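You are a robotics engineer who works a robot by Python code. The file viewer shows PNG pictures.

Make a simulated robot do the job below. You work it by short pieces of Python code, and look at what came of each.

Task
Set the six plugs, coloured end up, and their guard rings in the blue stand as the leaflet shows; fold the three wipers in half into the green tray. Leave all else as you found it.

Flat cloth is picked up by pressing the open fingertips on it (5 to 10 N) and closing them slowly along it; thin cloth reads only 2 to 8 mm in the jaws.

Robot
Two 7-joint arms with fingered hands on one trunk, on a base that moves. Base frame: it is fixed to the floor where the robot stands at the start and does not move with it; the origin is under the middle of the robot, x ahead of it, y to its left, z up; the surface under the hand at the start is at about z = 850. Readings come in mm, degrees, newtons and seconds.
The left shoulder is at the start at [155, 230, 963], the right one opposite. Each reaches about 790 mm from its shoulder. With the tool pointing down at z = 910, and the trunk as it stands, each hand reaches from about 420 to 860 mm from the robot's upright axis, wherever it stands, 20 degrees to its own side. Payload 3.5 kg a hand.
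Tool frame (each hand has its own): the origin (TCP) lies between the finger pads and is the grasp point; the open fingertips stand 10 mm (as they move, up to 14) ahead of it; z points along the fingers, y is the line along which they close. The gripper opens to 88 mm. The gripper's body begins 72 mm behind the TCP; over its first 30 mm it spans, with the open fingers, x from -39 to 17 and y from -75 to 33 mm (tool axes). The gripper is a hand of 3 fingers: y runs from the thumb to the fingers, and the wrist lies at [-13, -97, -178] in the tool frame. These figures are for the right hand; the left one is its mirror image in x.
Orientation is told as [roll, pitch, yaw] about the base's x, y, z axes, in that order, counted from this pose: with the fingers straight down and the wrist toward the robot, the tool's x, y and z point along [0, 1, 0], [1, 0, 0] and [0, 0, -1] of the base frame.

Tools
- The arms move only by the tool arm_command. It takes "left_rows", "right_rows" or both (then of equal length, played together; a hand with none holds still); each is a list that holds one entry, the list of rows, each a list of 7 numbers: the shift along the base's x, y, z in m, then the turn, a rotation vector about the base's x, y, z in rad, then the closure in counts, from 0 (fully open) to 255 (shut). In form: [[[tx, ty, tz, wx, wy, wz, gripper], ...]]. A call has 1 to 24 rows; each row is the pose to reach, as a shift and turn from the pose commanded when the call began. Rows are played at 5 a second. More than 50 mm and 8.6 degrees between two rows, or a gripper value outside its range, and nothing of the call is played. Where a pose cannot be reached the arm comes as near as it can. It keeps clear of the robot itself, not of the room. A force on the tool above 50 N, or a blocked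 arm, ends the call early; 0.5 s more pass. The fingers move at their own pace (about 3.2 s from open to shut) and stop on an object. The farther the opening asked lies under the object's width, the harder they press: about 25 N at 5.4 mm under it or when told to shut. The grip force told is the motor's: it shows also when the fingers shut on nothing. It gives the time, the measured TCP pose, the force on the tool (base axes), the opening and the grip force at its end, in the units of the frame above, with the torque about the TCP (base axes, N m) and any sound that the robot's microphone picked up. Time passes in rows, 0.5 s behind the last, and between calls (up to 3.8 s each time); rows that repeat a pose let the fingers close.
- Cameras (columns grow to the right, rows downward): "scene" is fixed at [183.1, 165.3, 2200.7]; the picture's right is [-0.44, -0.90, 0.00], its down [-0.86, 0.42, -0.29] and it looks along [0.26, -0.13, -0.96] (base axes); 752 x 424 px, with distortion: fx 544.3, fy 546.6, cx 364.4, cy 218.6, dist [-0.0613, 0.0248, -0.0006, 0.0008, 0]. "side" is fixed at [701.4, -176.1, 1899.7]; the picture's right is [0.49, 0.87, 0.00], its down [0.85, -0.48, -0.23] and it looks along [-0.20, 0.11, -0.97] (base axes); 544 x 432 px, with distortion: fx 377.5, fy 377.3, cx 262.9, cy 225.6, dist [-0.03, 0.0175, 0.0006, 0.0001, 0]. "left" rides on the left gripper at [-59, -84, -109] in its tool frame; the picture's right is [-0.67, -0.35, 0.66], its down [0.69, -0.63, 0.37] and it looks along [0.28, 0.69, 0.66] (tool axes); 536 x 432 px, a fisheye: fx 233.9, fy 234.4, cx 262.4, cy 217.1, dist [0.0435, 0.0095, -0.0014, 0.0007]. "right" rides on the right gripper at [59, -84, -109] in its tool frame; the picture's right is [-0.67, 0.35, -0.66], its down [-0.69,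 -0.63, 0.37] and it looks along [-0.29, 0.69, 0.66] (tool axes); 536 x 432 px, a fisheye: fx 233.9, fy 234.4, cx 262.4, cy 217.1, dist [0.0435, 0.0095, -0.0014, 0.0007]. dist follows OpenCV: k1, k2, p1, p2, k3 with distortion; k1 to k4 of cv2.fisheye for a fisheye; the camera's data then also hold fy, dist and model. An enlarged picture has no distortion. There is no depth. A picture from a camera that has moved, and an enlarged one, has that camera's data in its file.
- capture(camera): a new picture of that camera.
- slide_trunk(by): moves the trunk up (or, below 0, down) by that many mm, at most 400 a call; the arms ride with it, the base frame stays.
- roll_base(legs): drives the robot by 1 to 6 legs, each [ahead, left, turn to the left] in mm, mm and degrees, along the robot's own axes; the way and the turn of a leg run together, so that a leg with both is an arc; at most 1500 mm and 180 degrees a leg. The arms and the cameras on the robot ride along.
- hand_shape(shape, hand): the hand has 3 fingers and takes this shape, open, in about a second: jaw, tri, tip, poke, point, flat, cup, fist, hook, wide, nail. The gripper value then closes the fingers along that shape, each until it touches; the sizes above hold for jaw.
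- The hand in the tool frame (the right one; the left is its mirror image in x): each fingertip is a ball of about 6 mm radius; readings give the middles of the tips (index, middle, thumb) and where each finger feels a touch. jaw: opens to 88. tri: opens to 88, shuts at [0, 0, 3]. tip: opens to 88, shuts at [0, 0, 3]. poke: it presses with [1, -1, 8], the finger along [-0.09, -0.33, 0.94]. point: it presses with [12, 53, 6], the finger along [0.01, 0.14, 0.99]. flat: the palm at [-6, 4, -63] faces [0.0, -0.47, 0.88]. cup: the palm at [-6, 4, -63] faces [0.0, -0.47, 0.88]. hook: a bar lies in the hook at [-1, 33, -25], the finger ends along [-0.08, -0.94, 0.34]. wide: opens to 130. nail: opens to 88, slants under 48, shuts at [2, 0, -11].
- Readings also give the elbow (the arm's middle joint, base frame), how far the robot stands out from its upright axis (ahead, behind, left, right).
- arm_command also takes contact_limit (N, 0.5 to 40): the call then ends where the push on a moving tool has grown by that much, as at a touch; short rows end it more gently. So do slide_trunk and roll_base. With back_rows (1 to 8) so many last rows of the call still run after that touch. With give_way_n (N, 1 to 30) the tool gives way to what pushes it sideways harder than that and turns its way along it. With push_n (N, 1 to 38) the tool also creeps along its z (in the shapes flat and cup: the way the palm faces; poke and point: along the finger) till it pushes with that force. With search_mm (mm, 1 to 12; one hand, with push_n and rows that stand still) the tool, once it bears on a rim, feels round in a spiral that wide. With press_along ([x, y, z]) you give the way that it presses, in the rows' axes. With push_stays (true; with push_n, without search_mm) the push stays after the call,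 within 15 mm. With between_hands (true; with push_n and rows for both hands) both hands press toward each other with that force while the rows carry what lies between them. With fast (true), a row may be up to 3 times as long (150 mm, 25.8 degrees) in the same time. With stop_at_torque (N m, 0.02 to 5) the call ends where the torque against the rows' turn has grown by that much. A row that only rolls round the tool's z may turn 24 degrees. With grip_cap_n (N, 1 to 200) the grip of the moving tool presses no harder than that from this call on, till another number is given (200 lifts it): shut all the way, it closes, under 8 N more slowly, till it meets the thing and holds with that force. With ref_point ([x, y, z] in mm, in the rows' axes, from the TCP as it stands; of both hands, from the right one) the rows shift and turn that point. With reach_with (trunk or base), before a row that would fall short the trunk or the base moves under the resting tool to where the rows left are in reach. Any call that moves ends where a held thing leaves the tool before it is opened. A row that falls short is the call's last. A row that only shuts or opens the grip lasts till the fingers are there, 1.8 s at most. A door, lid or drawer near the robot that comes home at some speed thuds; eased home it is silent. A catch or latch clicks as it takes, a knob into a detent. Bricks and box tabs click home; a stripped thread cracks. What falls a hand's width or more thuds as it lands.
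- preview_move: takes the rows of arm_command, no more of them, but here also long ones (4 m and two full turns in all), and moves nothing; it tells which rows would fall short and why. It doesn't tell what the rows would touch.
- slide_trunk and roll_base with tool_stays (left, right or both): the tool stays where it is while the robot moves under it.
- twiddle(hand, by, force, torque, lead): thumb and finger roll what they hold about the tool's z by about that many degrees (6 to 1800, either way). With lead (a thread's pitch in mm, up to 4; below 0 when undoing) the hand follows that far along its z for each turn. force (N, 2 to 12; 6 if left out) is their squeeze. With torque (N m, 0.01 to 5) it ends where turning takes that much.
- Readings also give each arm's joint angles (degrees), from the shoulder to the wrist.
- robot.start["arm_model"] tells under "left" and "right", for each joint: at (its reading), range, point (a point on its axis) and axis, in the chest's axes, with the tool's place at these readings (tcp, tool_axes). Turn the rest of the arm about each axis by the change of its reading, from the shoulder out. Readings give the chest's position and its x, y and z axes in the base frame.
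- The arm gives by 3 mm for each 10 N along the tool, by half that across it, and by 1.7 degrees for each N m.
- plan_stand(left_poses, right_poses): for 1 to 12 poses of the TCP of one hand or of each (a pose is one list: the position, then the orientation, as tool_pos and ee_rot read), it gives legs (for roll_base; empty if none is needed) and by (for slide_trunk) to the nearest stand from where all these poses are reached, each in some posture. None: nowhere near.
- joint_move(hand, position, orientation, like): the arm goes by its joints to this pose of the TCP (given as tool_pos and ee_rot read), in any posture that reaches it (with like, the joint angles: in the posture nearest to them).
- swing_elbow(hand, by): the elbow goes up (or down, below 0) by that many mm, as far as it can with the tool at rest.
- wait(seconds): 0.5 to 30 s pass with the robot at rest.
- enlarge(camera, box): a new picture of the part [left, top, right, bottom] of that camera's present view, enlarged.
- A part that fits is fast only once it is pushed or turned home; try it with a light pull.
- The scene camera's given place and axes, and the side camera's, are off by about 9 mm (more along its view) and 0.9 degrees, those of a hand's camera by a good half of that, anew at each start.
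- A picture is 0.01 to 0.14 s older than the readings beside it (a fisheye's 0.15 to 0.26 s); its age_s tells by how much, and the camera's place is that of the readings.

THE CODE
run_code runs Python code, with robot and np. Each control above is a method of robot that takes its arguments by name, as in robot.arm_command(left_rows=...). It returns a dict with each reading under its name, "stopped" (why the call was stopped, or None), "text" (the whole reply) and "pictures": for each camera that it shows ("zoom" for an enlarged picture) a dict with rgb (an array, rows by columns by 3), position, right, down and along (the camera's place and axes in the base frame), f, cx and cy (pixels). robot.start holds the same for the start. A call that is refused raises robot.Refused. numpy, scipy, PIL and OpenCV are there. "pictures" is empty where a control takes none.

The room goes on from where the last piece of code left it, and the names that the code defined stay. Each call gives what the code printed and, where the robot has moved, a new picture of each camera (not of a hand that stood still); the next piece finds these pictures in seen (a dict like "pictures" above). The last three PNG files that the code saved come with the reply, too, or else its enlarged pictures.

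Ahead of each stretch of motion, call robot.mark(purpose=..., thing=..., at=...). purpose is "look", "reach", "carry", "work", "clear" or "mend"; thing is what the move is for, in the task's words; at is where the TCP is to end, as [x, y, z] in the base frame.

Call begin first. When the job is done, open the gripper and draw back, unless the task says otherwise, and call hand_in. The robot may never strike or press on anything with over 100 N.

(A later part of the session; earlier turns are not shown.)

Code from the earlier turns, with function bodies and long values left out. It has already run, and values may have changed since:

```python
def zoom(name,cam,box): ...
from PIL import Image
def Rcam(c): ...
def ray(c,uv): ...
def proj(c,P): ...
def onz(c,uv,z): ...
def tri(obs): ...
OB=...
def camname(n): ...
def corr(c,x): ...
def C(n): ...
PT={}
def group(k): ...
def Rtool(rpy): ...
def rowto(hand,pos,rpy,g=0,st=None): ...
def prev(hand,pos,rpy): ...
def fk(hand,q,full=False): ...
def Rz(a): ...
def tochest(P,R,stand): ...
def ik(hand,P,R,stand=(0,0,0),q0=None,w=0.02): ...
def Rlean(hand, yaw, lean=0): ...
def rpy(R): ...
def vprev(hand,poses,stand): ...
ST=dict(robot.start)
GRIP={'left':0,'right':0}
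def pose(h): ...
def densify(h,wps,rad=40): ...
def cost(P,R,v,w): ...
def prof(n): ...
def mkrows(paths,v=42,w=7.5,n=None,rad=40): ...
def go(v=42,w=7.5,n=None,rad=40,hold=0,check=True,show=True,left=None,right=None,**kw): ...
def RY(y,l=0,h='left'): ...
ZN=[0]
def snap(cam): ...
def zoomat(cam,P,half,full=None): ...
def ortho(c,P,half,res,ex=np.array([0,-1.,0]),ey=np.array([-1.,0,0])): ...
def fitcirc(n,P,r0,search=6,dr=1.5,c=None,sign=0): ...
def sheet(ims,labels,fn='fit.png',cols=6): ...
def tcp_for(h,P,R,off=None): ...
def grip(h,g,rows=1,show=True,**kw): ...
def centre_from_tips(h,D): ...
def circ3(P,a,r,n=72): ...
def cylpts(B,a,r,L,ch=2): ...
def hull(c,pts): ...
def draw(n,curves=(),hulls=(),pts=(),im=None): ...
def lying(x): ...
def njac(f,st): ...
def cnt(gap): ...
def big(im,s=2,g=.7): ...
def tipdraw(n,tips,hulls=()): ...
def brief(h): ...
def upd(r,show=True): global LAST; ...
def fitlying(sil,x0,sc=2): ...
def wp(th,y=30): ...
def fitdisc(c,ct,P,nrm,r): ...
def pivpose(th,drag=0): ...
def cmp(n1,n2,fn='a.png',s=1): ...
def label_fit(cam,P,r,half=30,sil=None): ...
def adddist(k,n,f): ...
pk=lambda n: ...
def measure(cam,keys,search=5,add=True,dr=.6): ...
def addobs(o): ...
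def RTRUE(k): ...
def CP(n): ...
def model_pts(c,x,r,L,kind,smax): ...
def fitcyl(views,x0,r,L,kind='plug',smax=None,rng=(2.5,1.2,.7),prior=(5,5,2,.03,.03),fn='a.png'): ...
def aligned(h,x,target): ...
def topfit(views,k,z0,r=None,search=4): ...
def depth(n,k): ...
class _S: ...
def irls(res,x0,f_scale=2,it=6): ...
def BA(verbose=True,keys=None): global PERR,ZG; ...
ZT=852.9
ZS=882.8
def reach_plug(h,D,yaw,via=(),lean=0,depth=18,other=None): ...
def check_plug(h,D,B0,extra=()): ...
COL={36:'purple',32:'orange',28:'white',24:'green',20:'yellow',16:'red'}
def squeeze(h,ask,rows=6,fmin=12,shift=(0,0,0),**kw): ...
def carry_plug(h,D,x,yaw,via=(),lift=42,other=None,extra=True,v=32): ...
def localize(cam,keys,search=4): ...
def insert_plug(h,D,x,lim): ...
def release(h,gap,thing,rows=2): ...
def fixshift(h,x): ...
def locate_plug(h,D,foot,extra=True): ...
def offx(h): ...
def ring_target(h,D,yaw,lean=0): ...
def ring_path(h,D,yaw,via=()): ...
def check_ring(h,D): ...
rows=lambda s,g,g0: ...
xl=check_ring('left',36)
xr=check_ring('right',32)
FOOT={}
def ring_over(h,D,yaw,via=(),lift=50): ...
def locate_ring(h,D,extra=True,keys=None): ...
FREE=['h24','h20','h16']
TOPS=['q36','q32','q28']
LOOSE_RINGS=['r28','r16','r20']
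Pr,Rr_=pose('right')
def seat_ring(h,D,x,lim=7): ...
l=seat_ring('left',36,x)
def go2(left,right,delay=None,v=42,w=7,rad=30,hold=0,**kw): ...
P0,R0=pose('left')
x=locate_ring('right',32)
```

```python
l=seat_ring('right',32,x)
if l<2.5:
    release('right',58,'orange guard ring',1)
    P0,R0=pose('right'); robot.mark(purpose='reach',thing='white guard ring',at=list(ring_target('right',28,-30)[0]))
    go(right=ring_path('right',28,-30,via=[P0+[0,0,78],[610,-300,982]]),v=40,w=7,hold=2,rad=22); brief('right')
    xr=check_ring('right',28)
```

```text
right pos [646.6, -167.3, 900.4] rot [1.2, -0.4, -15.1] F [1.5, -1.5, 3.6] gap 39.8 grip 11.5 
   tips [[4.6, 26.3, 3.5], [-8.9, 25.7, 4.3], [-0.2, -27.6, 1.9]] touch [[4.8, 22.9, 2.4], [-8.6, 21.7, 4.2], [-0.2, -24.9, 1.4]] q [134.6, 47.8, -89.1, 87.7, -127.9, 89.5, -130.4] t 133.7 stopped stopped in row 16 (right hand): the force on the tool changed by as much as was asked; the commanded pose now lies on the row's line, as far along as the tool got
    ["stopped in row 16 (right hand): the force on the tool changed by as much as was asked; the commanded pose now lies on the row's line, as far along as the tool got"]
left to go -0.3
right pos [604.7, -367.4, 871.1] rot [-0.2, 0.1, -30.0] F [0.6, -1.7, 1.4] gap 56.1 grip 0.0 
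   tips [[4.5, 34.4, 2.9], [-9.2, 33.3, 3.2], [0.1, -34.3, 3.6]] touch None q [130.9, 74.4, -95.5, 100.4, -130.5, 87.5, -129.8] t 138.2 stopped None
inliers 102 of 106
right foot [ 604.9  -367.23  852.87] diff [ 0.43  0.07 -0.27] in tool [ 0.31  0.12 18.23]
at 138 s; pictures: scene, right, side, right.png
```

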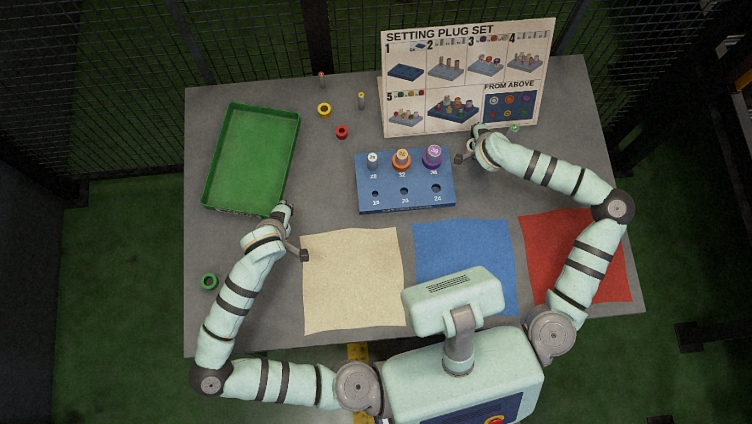

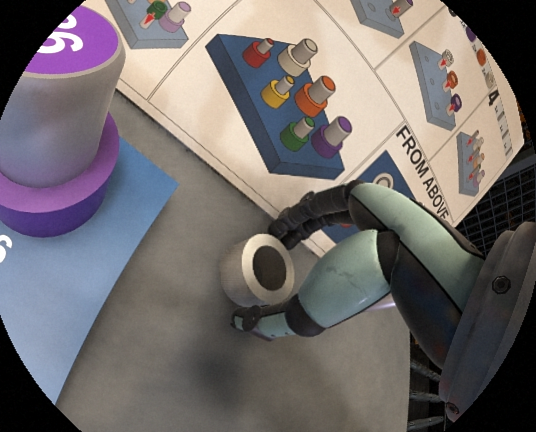

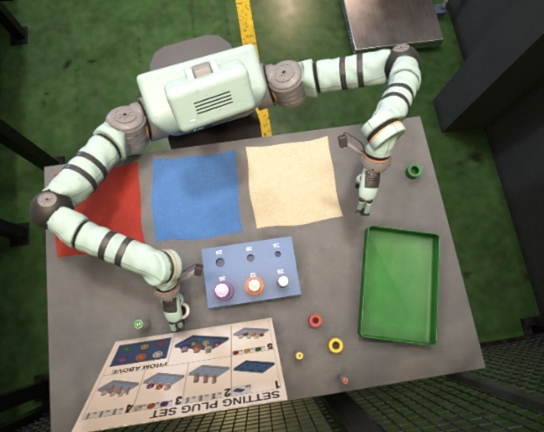

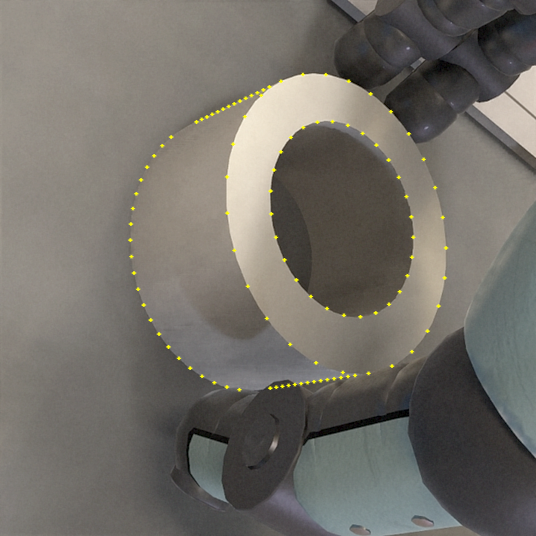

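```python
def take_ring(h,D,x):
    squeeze(h,D+4,3,fmin=5,shift=fixshift(h,x)); x=check_ring(h,D); P0,R0=pose(h); FOOT[h]=R0.T@(x[:3]-P0)
take_ring('right',28,xr); LOOSE_RINGS=['r16','r20']
go(right=ring_over('right',28,-12,via=[[605,-290,987],[660,-135,985]],lift=85),v=40,w=6,hold=2,rad=25); brief('right')
x=locate_ring('right',28)
```

```text
right pos [605.1, -366.9, 870.5] rot [-0.2, 0.1, -30.0] F [0.6, -1.6, 1.4] gap 34.9 grip 6.7 
   tips [[4.9, 24.9, 2.7], [-8.2, 24.9, 3.0], [-0.1, -25.3, 3.4]] touch [[4.7, 22.1, 2.8], [-7.9, 21.2, 3.2], [-0.4, -21.0, 2.9]] q [130.9, 74.3, -95.5, 100.4, -130.6, 87.5, -129.7] t 140.1 stopped None
inliers 86 of 95
right foot [ 605.16 -367.8   852.74] diff [ 0.68 -0.51 -0.4 ] in tool [-0.69  0.53 17.76]
right pos [674.0, -95.6, 963.7] rot [-0.1, 0.0, -12.1] F [-1.2, -0.1, 0.0] gap 35.5 grip 11.8 
   tips [[4.9, 24.9, 2.7], [-9.0, 23.7, 3.2], [-0.1, -25.3, 3.4]] touch [[4.6, 20.9, 2.3], [-8.4, 20.1, 2.9], [0.9, -23.0, 3.6]] q [142.5, 32.1, -89.4, 64.2, -120.7, 93.2, -143.6] t 143.8 stopped None
right registered on ['h20', 'h16', 'r16', 'r20', 'q36'] shift [-0.05  0.34 -0.06] turn [-0.04  0.05 -0.02] res 0.105
left registered on ['h24', 'h20', 'h16', 'r16', 'r20'] shift [-0.16 -0.2   0.12] turn [-0.01 -0.03  0.  ] res 0.075
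inliers 85 of 94
own camera: foot-plug [-0.62  1.85  7.56] tilt [-0.13 -0.69] slip [ 0.96 -1.1   0.03]
inliers 155 of 175
both: foot-plug [-0.59  1.9   7.61] tilt [-0.12 -0.65]
at 144 s; pictures: scene, right, side, right.png, a.png
```

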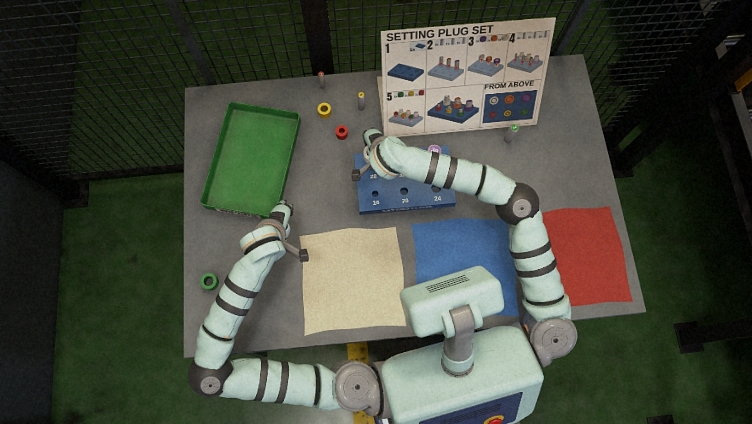

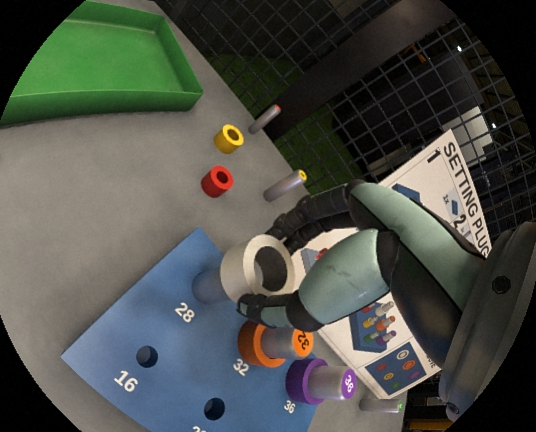

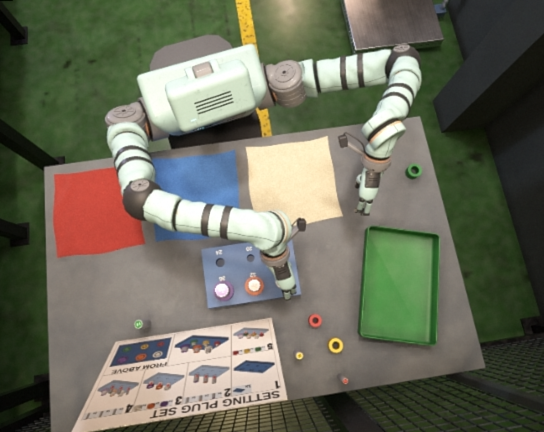

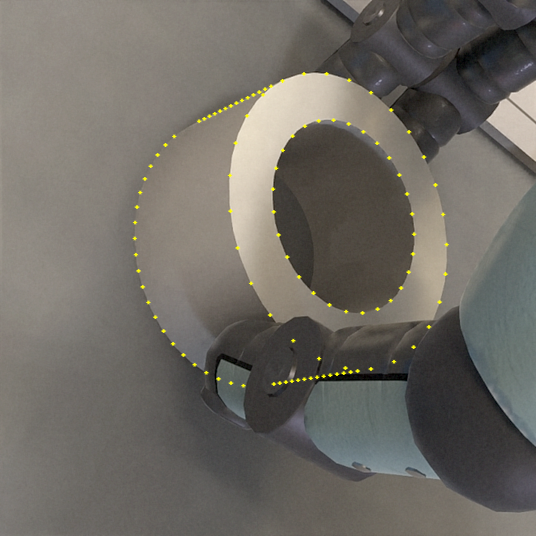

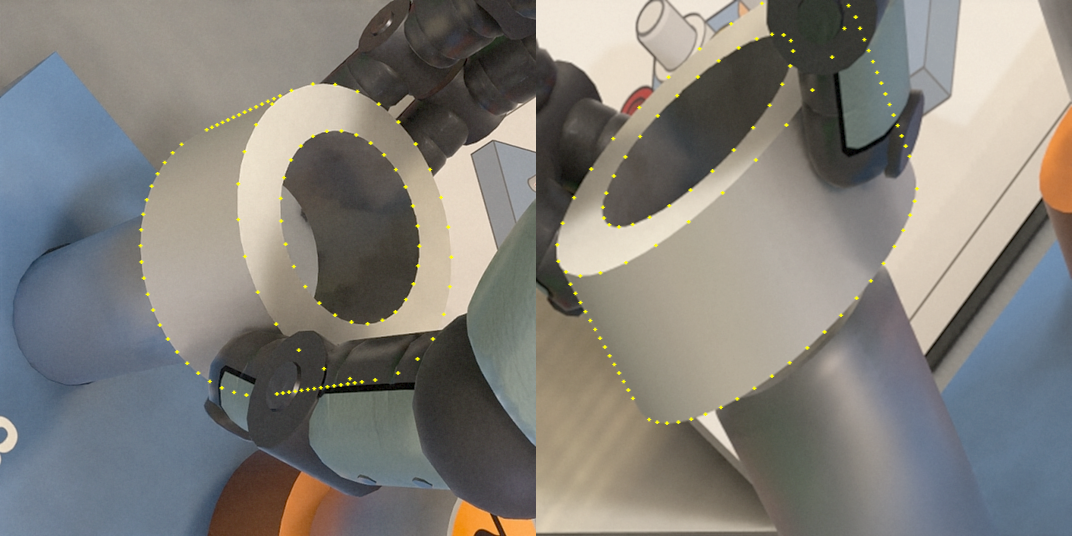

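```python
nr=snap('right')
TL=tri([(C('sc_leaf'),(99,69)),(C(nr),(452,129)),(C('r_0'),(352,91))]); BL=tri([(C('sc_leaf'),(109,399)),(C('r_0'),(211,173)),(C('sd_0'),(271,318))]); BR=tri([(C('sc_leaf'),(579,357)),(C('r_right'),(436,233))])
print(TL,BL,BR); LN=np.cross(BR[0]-BL[0],TL[0]-BL[0]); LN/=np.linalg.norm(LN); LN*=np.sign(LN[2]); print(LN)
for p in ([0,25,3],[0,45,-24],[0,35,-65]): print((np.array([586,-466,910])+RY(-35,0,'right')@p-BR[0])@LN)
l=seat_ring('right',28,x)
if l<2.5: release('right',54,'white guard ring',1)
```

```text
(array([ 880.01, -223.02, 1118.55]), [1.0, 1.7, 1.9]) (array([ 740.34, -167.98,  860.37]), [1.1, 0.6, 0.9]) (array([ 587.82, -557.52,  860.94]), [0.7, 0.7])
[-0.8   0.32  0.5 ]
32.51583281001686
29.28125771567533
58.29410190055227
right pos [673.9, -97.4, 900.1] rot [-0.7, 0.1, -12.1] F [1.1, -1.8, 3.9] gap 35.9 grip 12.3 
   tips [[6.1, 24.3, 2.8], [-9.0, 23.7, 3.2], [-0.1, -25.3, 3.4]] touch [[4.9, 21.3, 3.2], [-8.4, 20.1, 2.5], [0.4, -21.0, 3.0]] q [137.1, 33.1, -90.9, 71.5, -124.2, 88.4, -135.0] t 147.7 stopped stopped in row 16 (right hand): the force on the tool changed by as much as was asked; the commanded pose now lies on the row's line, as far along as the tool got
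    ["stopped in row 16 (right hand): the force on the tool changed by as much as was asked; the commanded pose now lies on the row's line, as far along as the tool got"]
left to go -0.5
at 149 s; pictures: scene, right, side
```

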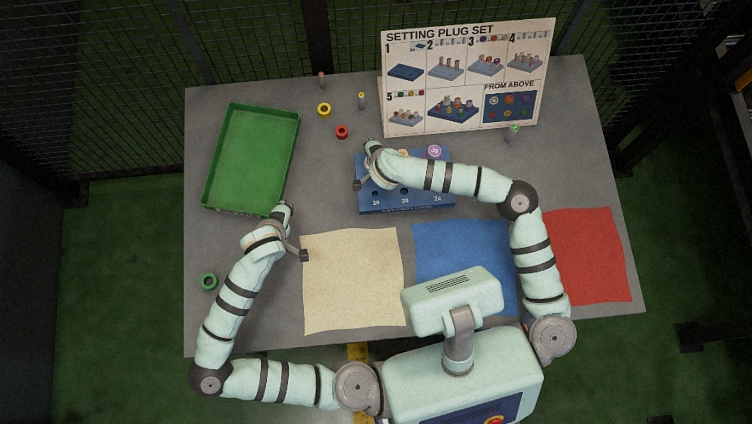

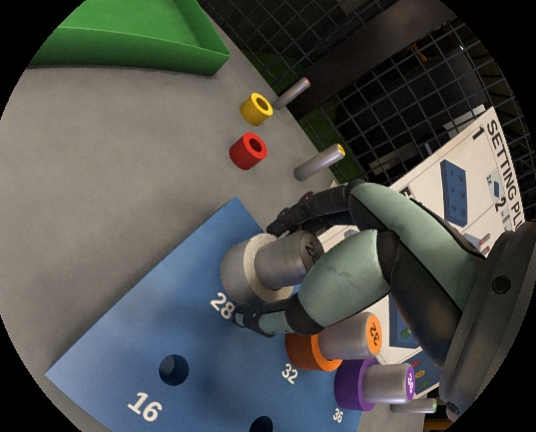

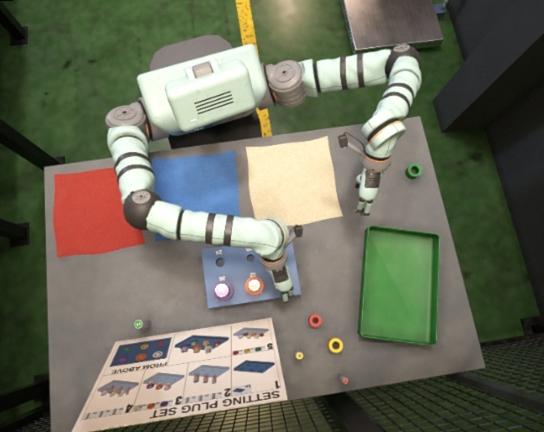

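```python
P0,R0=pose('right')
x=reach_plug('right',24,-35,via=[P0+[0,0,76],[590,-330,978]],depth=16)
```

```text
right pos [586.8, -466.0, 911.9] rot [0.0, 0.2, -34.6] F [0.2, -0.6, 0.2] gap 36.7 grip 0.1 
   tips [[5.2, 23.7, 2.6], [-9.1, 25.3, 2.6], [0.5, -25.1, 1.5]] touch None q [136.0, 84.2, -99.6, 94.0, -125.1, 86.6, -142.2] t 152.7 stopped None
inliers 68 of 80
foot [ 587.11 -465.89  853.86] diff [1.06 0.37 0.92] in tool [ 0.26  0.19 -0.  ]
at 153 s; pictures: scene, right, side, a.png
```

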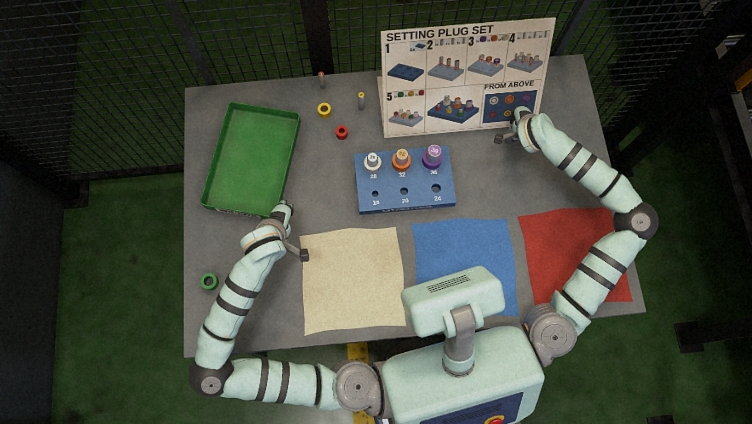

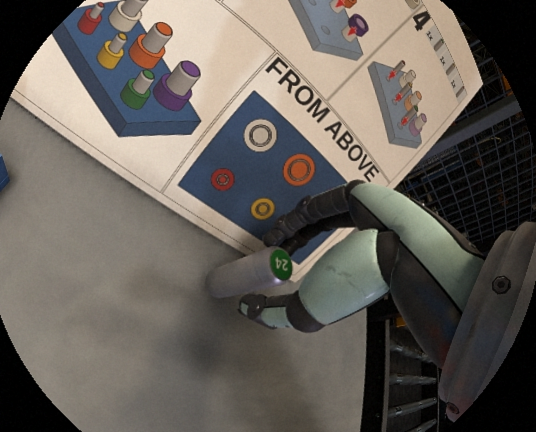

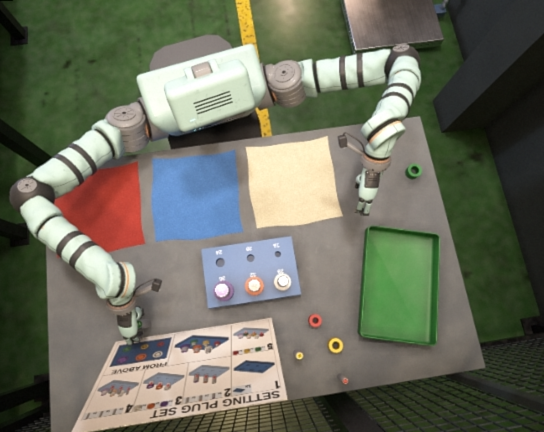

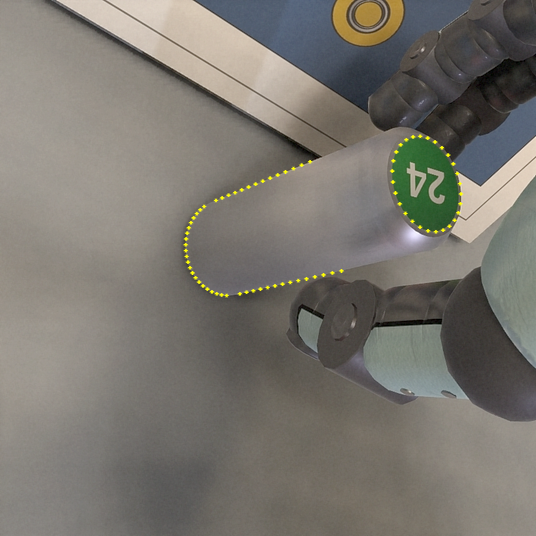

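```python
squeeze('right',10.5,5,fmin=7)
TOPS=['q36','q32','q28']; LOOSE_RINGS=['r16','r20','q36','q32','q28']
x=carry_plug('right',24,x,-52,via=[[545,-340,965]],lift=35)
```

```text
right pos [586.9, -465.9, 911.6] rot [0.0, 0.1, -34.6] F [1.0, 0.6, 0.1] gap 17.9 grip 25.4 
   tips [[2.7, 14.9, 3.5], [-10.2, 13.6, 2.6], [-0.1, -14.3, 1.6]] touch [[1.8, 13.0, 2.5], [-7.9, 10.6, 1.6], [-0.3, -10.0, 2.0]] q [136.0, 84.2, -99.5, 94.1, -125.1, 86.5, -142.2] t 154.8 stopped None
right pos [543.5, -215.0, 950.5] rot [0.0, -0.1, -52.3] F [-1.6, -0.3, -1.4] gap 16.3 grip 19.8 
   tips [[6.1, 13.9, 3.5], [-10.2, 13.6, 2.6], [-0.8, -14.1, 1.0]] touch [[4.7, 11.6, 3.2], [-7.7, 10.9, 1.7], [-0.6, -11.3, 1.8]] q [150.6, 53.8, -97.4, 101.6, -129.6, 122.0, -109.6] t 158.5 stopped None
right registered on ['h20', 'r16', 'r20', 'q36', 'q28'] shift [0.06 1.28 0.29] turn [-0.05 -0.02 -0.03] res 0.135
left registered on ['h20', 'h16', 'r16', 'r20', 'q28'] shift [-0.06  0.05 -0.44] turn [-0.05 -0.03  0.09] res 0.46499999999999997
inliers 66 of 78
own camera: foot-bore [-2.98 -0.71  9.87] tilt [1.73 1.27] slip in tool [-3.42  0.09  0.35]
inliers 79 of 116
both: foot-bore [-3.   -0.48 10.31] tilt [1.86 1.48]
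at 159 s; pictures: scene, right, side, a.png
```

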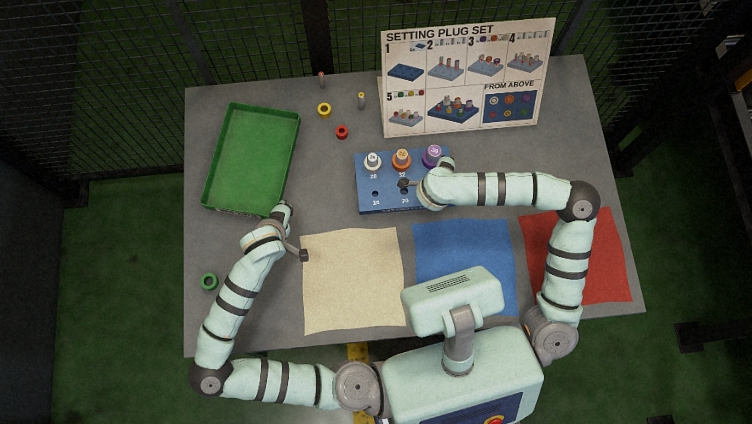

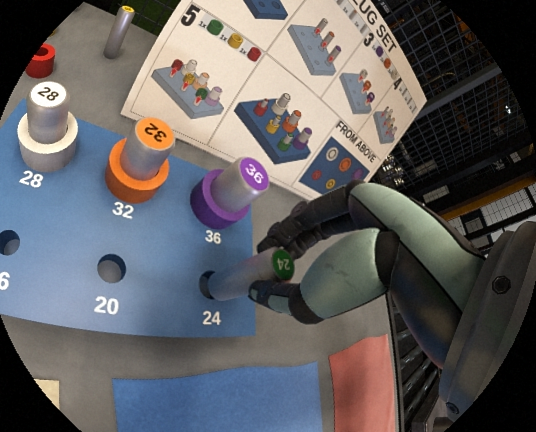

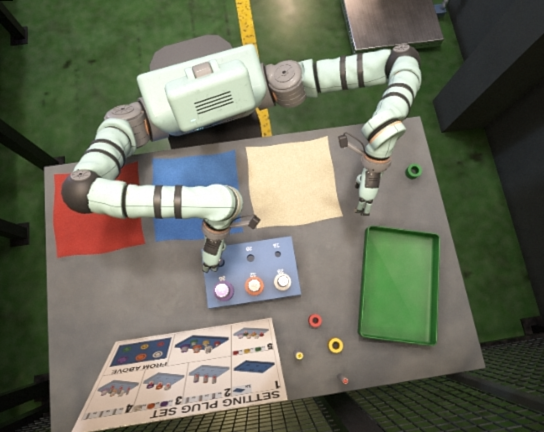

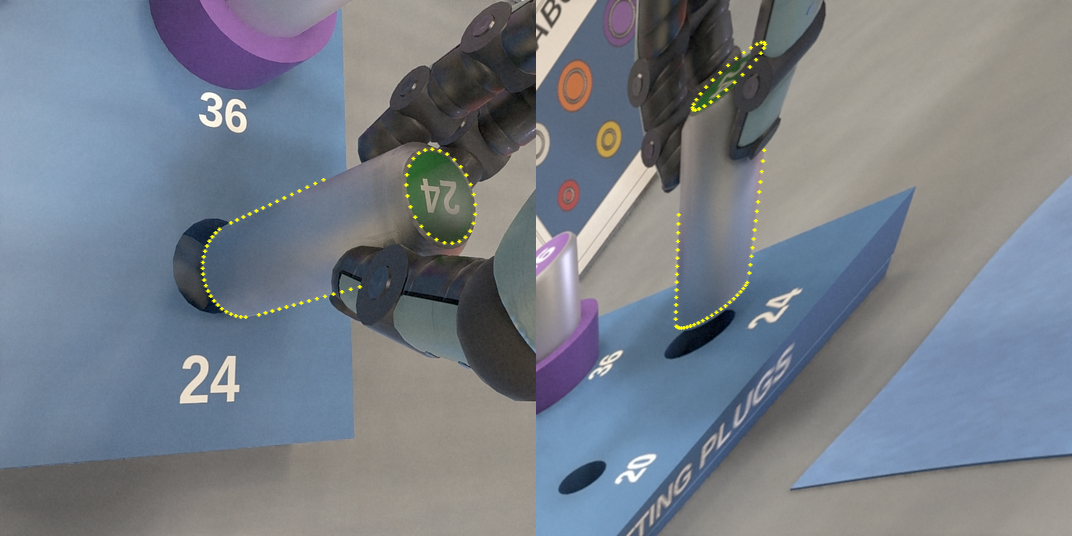

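```python
d=insert_plug('right',24,x,7)
if d>19: release('right',34,'green plug 24',1); brief('right')
```

```text
right pos [545.0, -215.8, 919.6] rot [2.2, 0.1, -52.3] F [0.1, 1.8, 2.1] gap 17.7 grip 24.8 
   tips [[2.7, 14.7, 3.1], [-11.5, 13.3, 1.0], [1.2, -13.2, 2.3]] touch [[2.2, 12.2, 3.2], [-7.9, 9.5, 3.3], [0.3, -11.6, 2.3]] q [146.1, 55.1, -96.2, 106.0, -131.5, 118.4, -102.7] t 161.2 stopped stopped in row 10 (right hand): the force on the tool changed by as much as was asked; the commanded pose now lies on the row's line, as far along as the tool got
    ["stopped in row 10 (right hand): the force on the tool changed by as much as was asked; the commanded pose now lies on the row's line, as far along as the tool got"]
depth 20.6
right pos [544.5, -216.3, 919.1] rot [2.2, 0.0, -52.3] F [-0.5, 0.5, 2.2] gap 35.4 grip 0.1 
   tips [[5.3, 23.7, 2.6], [-9.5, 23.5, 3.5], [-0.7, -25.8, 2.1]] touch None q [146.1, 55.1, -96.2, 106.1, -131.6, 118.5, -102.6] t 162.5 stopped None
at 163 s; pictures: scene, right, side
```

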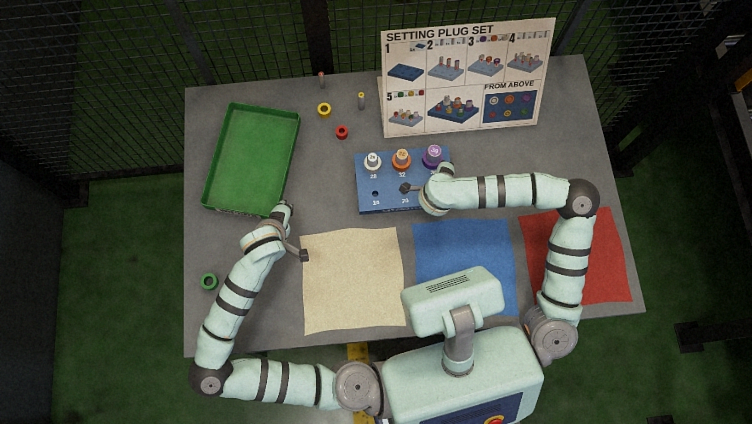

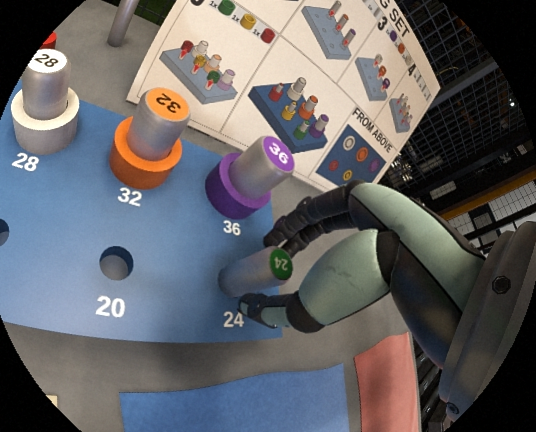

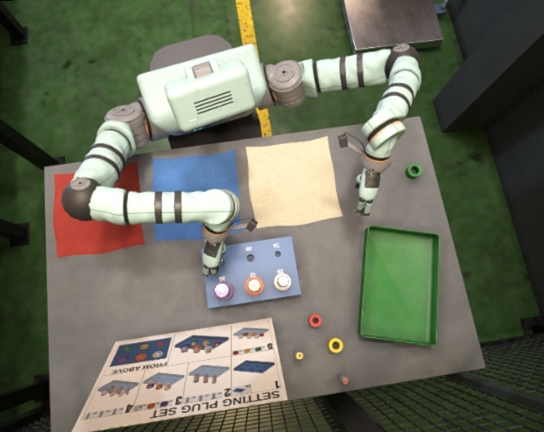

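```python
UW=lambda P:np.array([P[0]*.9336-P[1]*.3584,P[0]*.3584+P[1]*.9336])
XY=lambda u,w,z=None:np.array([u*.9336+w*.3584,-u*.3584+w*.9336]+([] if z is None else [z]))
for k,uv in dict(FL=(185,357),FR=(645,313),BL=(185,88),BR=(583,55)).items(): print(k,UW(onz(C('sc_0'),uv,ZT)))
for k in ('p16','p20','r16','r20','h16','h20','h24','h28'): print(k,UW(PT[k]))
ims=[]
ex=np.array([-.3584,-.9336,0]); ey=np.array([0,0,-1.])
for u in (1000,1060,1120):
    row=[ortho(C(n),XY(u,220,1000),(200,130),1.0,ex,ey) for n in (nr,'r_0','l_0')]
    ims.append(np.hstack(row))
Image.fromarray(big(np.vstack(ims),1,.45)).save('a.png')
def vik(h,poses,stand):
    q=ST[h+'_joint angles']
    for nm,P,R in poses:
        q,e=ik(h,P,R,stand,q0=q); print(nm,np.round(P),rpy(R).round(),q.round(),round(e,1))
for hd in (-38,-42):
    print(hd); vik('left',[('p20',PT['p20']-[0,0,15],RY(-12)),('h20',[574,-138,950],RY(-65)),('p16',PT['p16']-[0,0,14],RY(20,25)),('p16',PT['p16']-[0,0,14],RY(25,35)),('p16up',PT['p16']+[-30,0,25],RY(25,35)),('h16',[602,-68,915],RY(10,35)),('h16',[602,-68,915],RY(-20,35)),('r16',[804,-70,871],RY(-20)),('h16',[602,-68,900],RY(5)),('h16',[602,-68,900],RY(-65)),('r20',[885,-57,871],RY(-15))],(0,0,hd))
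```

```text
FL [226.97 654.31]
FR [ 216.43 -485.37]
BL [967.39 652.51]
BR [ 958.31 -493.24]
p16 [927.78 262.97]
p20 [851.09 161.38]
r16 [775.55 222.17]
r20 [846.51 263.73]
h16 [586.24 151.8 ]
h20 [585.81  76.86]
h24 [585.27  -6.04]
h28 [664.17 151.35]
-38
p20 [ 852. -154.  909.] [  0.   0. -12.] [118.  67. -79.  53. 101. -85.  65.] 0.0
h20 [ 574 -138  950] [  0.   0. -65.] [122.  98. -70. 118. 125. -81.  48.] 0.0
p16 [960. -87. 907.] [-25.   0.  20.] [117.  57. -86.  12. 110. -65.  66.] 4.8
p16 [960. -87. 907.] [-35.   0.  25.] [115.  69. -90.  36. 103. -56.  87.] 0.0
p16up [930. -87. 946.] [-35.   0.  25.] [121.  77. -91.  51.  99. -63.  98.] 0.0
h16 [602 -68 915] [-35.   0.  10.] [102. 119. -61. 141.  93. -78. 142.] 0.2
h16 [602 -68 915] [-35.   0. -20.] [110. 125. -76. 130. 111. -49.  80.] 0.0
r16 [804 -70 871] [  0.   0. -20.] [113.  91. -83.  84. 102. -75.  63.] 0.0
h16 [602 -68 900] [0. 0. 5.] [ 135.   97.  -91.  129.  119. -120.  140.] 0.0
h16 [602 -68 900] [  0.   0. -65.] [136. 113. -96. 122. 122. -70.  31.] 0.0
r20 [885 -57 871] [  0.   0. -15.] [ 124.   79. -104.   55.  114.  -65.   46.] 0.0
-42
p20 [ 852. -154.  909.] [  0.   0. -12.] [116.  76. -78.  59. 101. -86.  66.] 0.0
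h20 [ 574 -138  950] [  0.   0. -65.] [122. 106. -71. 121. 126. -82.  47.] 0.0
p16 [960. -87. 907.] [-25.   0.  20.] [115.  68. -85.  22. 107. -66.  71.] 0.1
p16 [960. -87. 907.] [-35.   0.  25.] [113.  78. -88.  43. 100. -57.  90.] 0.0
p16up [930. -87. 946.] [-35.   0.  25.] [119.  85. -88.  55.  97. -64.  99.] 0.0
h16 [602 -68 915] [-35.   0.  10.] [ 62. 144. -35. 141.  89. -45. 137.] 0.4
h16 [602 -68 915] [-35.   0. -20.] [ 89. 136. -63. 131. 120. -38.  68.] 0.0
r16 [804 -70 871] [  0.   0. -20.] [100.  98. -68.  87. 101. -77.  63.] 0.0
h16 [602 -68 900] [0. 0. 5.] [ 116.  104.  -70.  132.  123. -126.  142.] 0.0
h16 [602 -68 900] [  0.   0. -65.] [127. 121. -87. 124. 125. -71.  29.] 0.0
r20 [885 -57 871] [  0.   0. -15.] [119.  87. -96.  60. 110. -68.  47.] 0.0
at 163 s; pictures: a.png
```

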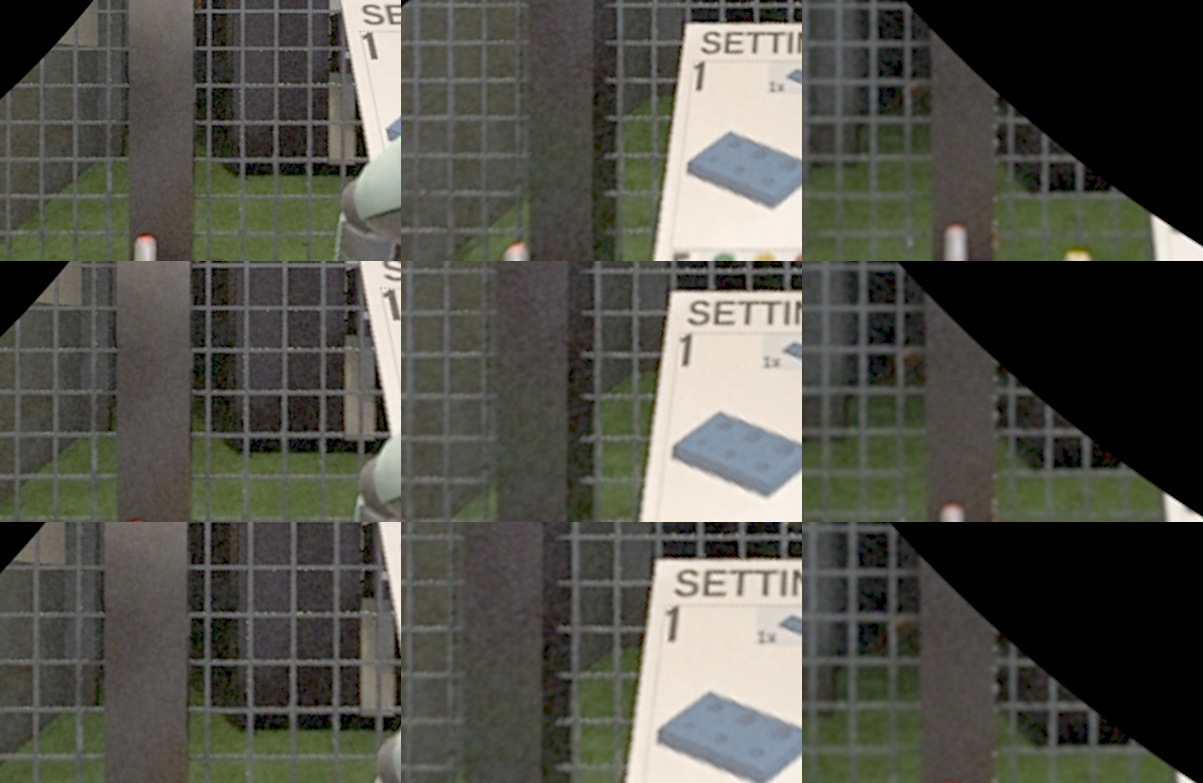

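```python
P0,R0=pose('right')
robot.mark(purpose='clear',thing='green plug 24',at=[535,-225,995])
go(right=[(P0+[0,0,45],R0),([535,-225,995],RY(-35,0,'right'),cnt(50))],rad=15)
robot.mark(purpose='reach',thing='yellow plug 20',at=list(PT['p20']-[0,0,15]))
upd(robot.roll_base(legs=[[0,0,-29]])); brief('left'); brief('right'); print(ST['robot x, y, heading'])
PT['q24']=np.array([*PT['h24'][:2],ZS-22+75])
if LAST['stopped'] is None:
    x=reach_plug('left',20,-14,via=[[720,-130,985]],depth=15)
    for cam in ('scene','side'): measure(cam,['q24'],search=3)
    if len(OB.get('q24',[]))>1: P,e=tri([(C(n),uv) for n,uv,s in OB['q24']]); print(P-PT['q24'],e)
```

```text
left pos [598.3, -140.6, 985.0] rot [-0.3, 0.1, -59.5] F [0.8, 0.9, 1.0] gap 51.9 grip 0.2 
   tips [[-4.5, 32.4, 3.2], [8.8, 30.7, 3.3], [-0.3, -32.1, 3.1]] touch None q [122.9, 100.9, -64.6, 112.6, 129.5, -92.3, 54.3] t 166.0 stopped None
right pos [356.4, -457.8, 995.0] rot [0.0, 0.2, -64.3] F [-1.4, 0.2, 1.5] gap 49.6 grip 0.1 
   tips [[5.0, 30.8, 2.8], [-9.1, 31.0, 3.0], [0.1, -31.9, 2.1]] touch None q [153.5, 61.5, -94.1, 103.9, -125.1, 114.0, -124.7] t 166.0 stopped None
[-0.4, 0.5, -41.5]
left pos [852.3, -154.1, 909.1] rot [0.1, 0.0, -13.9] F [0.5, 0.5, 1.0] gap 31.8 grip 0.1 
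   tips [[-5.5, 22.2, 2.7], [9.4, 21.7, 3.8], [0.2, -22.3, 2.8]] touch None q [115.3, 75.5, -74.5, 60.0, 100.3, -87.4, 65.2] t 168.8 stopped None
inliers 45 of 63
foot [ 851.7  -155.    856.43] diff [-0.66 -0.64  4.01] in tool [-1.01 -0.36 -0.  ]
q24 sc_z268 d [-0.04 -0.09] r 10.01 ok 1.00 rms 0.04 
q24 sd_z270 d [ 0.37 -0.07] r 10.06 ok 1.00 rms 0.03 
[ 0.21 -0.2  -0.75] [0.1, 0.1]
at 169 s; pictures: scene, right, left, side, a.png
```

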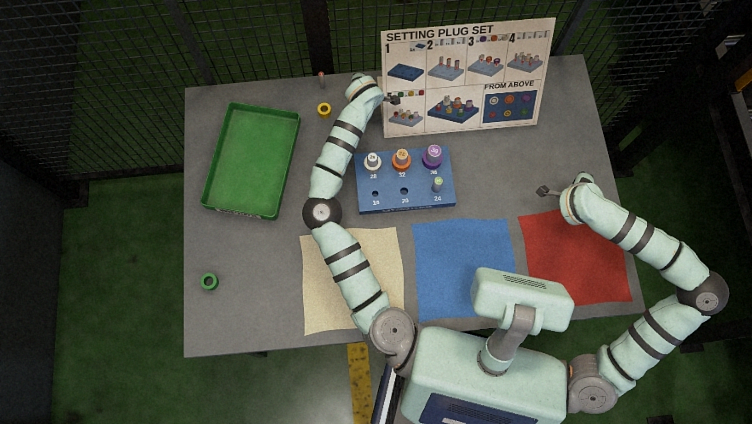

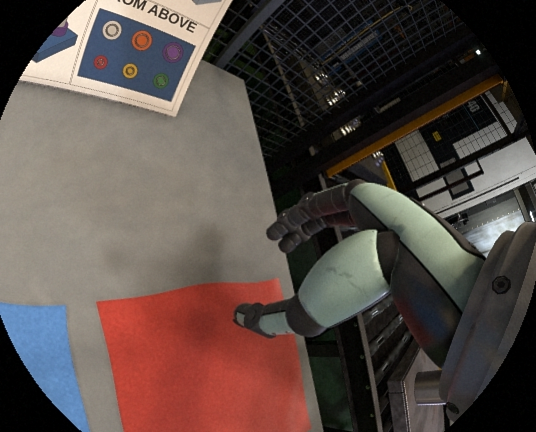

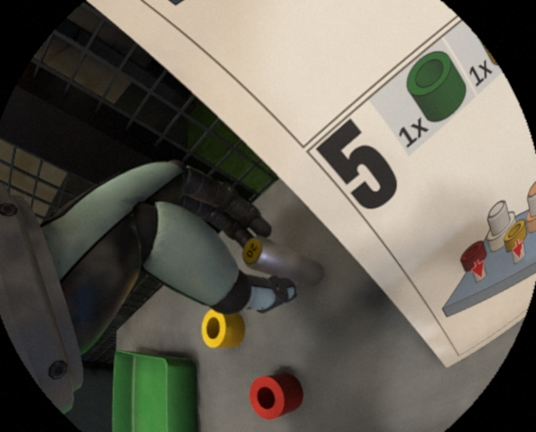

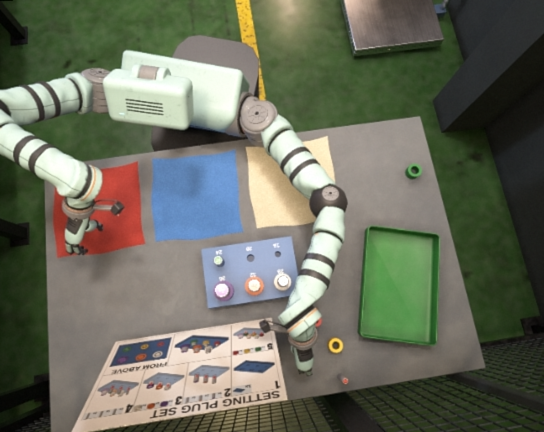

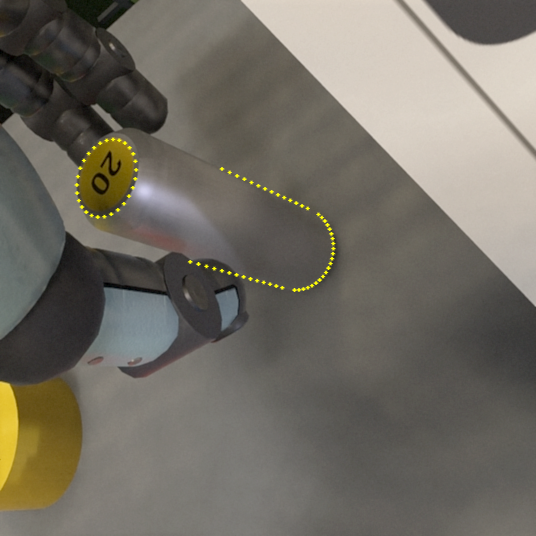

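```python
OB.pop('q24',None)
o,ims,lb=measure('left',['r16','r20','p20'],search=5,add=False); sheet(ims,lb)
localize('left',['r16','r20'])
P0,R0=pose('left'); B0=PT['p20']-[0,0,72]; n=zoomat('left',B0+[0,0,40],46)
for pr in ((3,3,.05,.001,.001),(3,3,3,.001,.001)):
    x=fitcyl([n],[*B0,0,0],10,72,prior=pr,rng=(1.5,1,.7)); sh=CP(n)['position']-C(n)['position']
    print(x[:3]-B0,'in tool',R0.T@(np.array([x[0],x[1],P0[2]])-P0-sh))
```

```text
r16 l_z272 d [ 0.12 -0.18] r 16.01 ok 0.99 rms 0.08 
r20 l_z273 d [-0.03 -0.28] r 18.03 ok 0.87 rms 0.06 
p20 l_z274 d [-0.27  0.22] r 7.54 ok 1.00 rms 0.23 SKIPPED
left registered on ['r16', 'r20'] shift [-0.16  0.05  0.1 ] turn [0.01 0.02 0.01] res 0.015
inliers 56 of 66
[1.   0.23 0.  ] in tool [0.23 1.21 0.1 ]
inliers 49 of 65
[-0.79 -0.56  3.99] in tool [-0.98 -0.34  0.09]
at 169 s; pictures: fit.png, a.png
```

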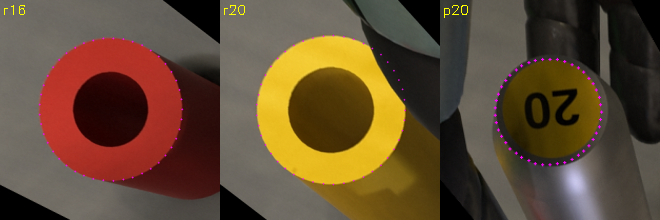

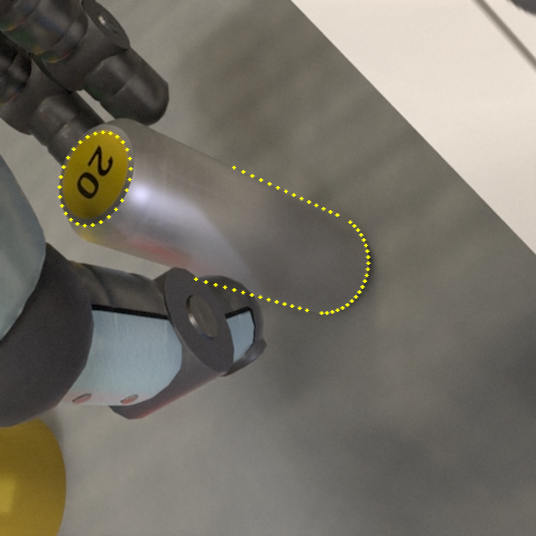

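```python
x[:3]=B0+[.6,.1,0]; x[3:]=0
squeeze('left',5,4,fmin=6,grip_cap_n=13)
FREE=['h20','h16']; LOOSE_RINGS=['r16','r20','q36','q32','q28','q24']
x=carry_plug('left',20,x,-64,via=[[780,-135,1015],[600,-136,1015]],lift=70,extra=False,v=38)
```

```text
left pos [852.4, -154.1, 908.9] rot [0.1, 0.0, -13.9] F [0.5, 0.5, 1.2] gap 14.8 grip 11.3 
   tips [[-5.9, 13.2, 2.5], [9.7, 12.2, 3.6], [0.0, -13.2, 2.3]] touch [[-4.4, 9.9, 2.9], [7.1, 7.5, 3.0], [-0.2, -9.5, 2.4]] q [115.3, 75.5, -74.5, 60.0, 100.3, -87.4, 65.2] t 170.5 stopped None
left pos [574.2, -137.5, 949.7] rot [-0.1, 0.1, -63.9] F [1.2, 0.6, -0.7] gap 13.9 grip 13.2 
   tips [[-5.9, 13.2, 2.5], [9.2, 12.0, 2.7], [-0.1, -12.2, 2.3]] touch [[-3.4, 10.2, 2.5], [6.1, 8.9, 2.7], [-0.6, -8.8, 1.0]] q [114.1, 104.5, -59.9, 120.7, 126.8, -84.3, 50.7] t 173.7 stopped None
left registered on ['h16', 'r16', 'r20', 'q28', 'q24'] shift [-0.64 -0.39 -0.11] turn [-0.04  0.07  0.04] res 0.255
inliers 62 of 72
own camera: foot-bore [-0.75 -0.52 11.78] tilt [-0.97  0.46] slip in tool [-0.04  0.3  -1.45]
at 174 s; pictures: scene, left, side, a.png
```

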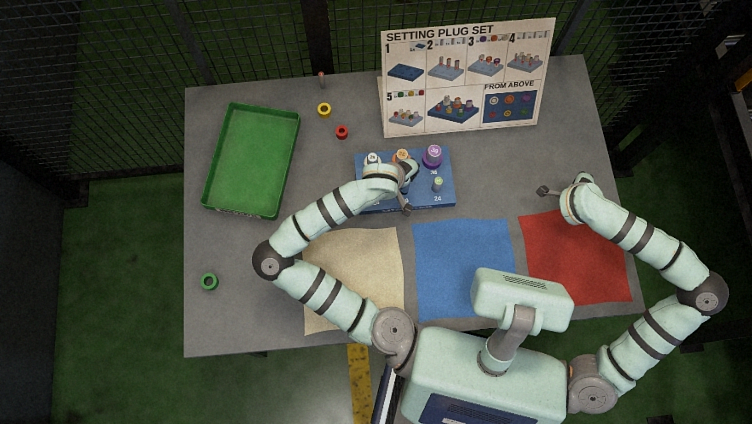

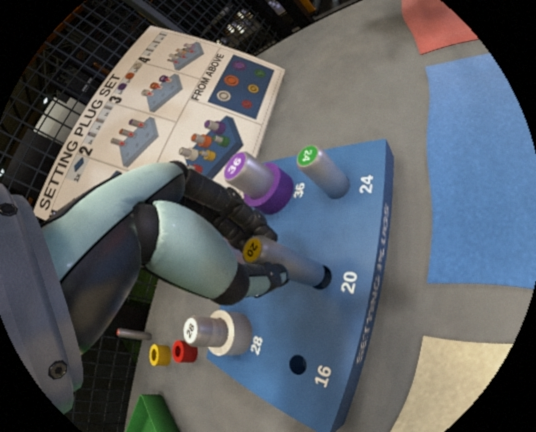

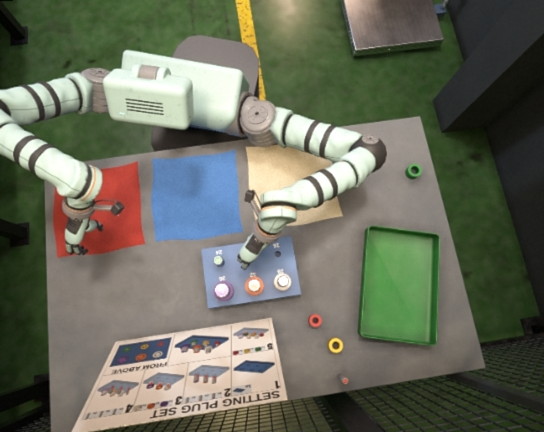

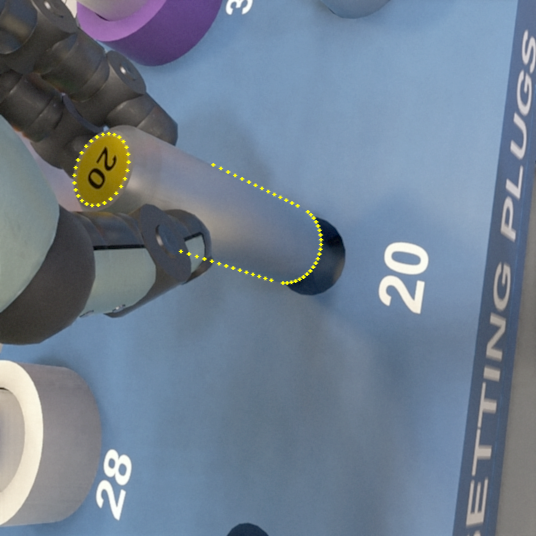

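```python
n=f'l_z{ZN[0]}'; x0=x.copy(); x0[2]-=1.45; x0[3:]=0
x=fitcyl([n],x0,10,72,prior=(3,3,.08,.03,.03),rng=(1.5,1,.7)); print(x[:3]-PT['h20'],np.degrees(x[3:]))
d=insert_plug('left',20,x,6)
if d>19: release('left',30,'yellow plug 20',1); brief('left')
```

```text
inliers 59 of 72
[-0.13 -0.86 10.37] [-0.54  0.15]
left pos [574.2, -137.2, 916.2] rot [-0.5, 0.4, -63.9] F [0.1, 2.1, 4.5] gap 13.9 grip 13.1 
   tips [[-5.9, 13.2, 2.5], [9.2, 11.0, 2.4], [-0.1, -12.2, 2.3]] touch [[-4.2, 9.7, 3.1], [6.6, 7.5, 1.8], [-0.8, -10.0, 1.8]] q [109.4, 105.9, -61.5, 124.0, 121.6, -77.3, 49.0] t 176.1 stopped None
depth 23.2
left pos [574.6, -136.9, 916.4] rot [-0.5, 0.5, -63.9] F [-1.0, 0.7, -0.5] gap 30.3 grip 0.1 
   tips [[-5.1, 21.8, 3.0], [8.3, 21.6, 3.4], [-0.3, -21.4, 1.7]] touch None q [109.5, 106.0, -61.4, 123.9, 121.9, -77.5, 48.9] t 178.2 stopped None
at 178 s; pictures: scene, left, side, a.png
```

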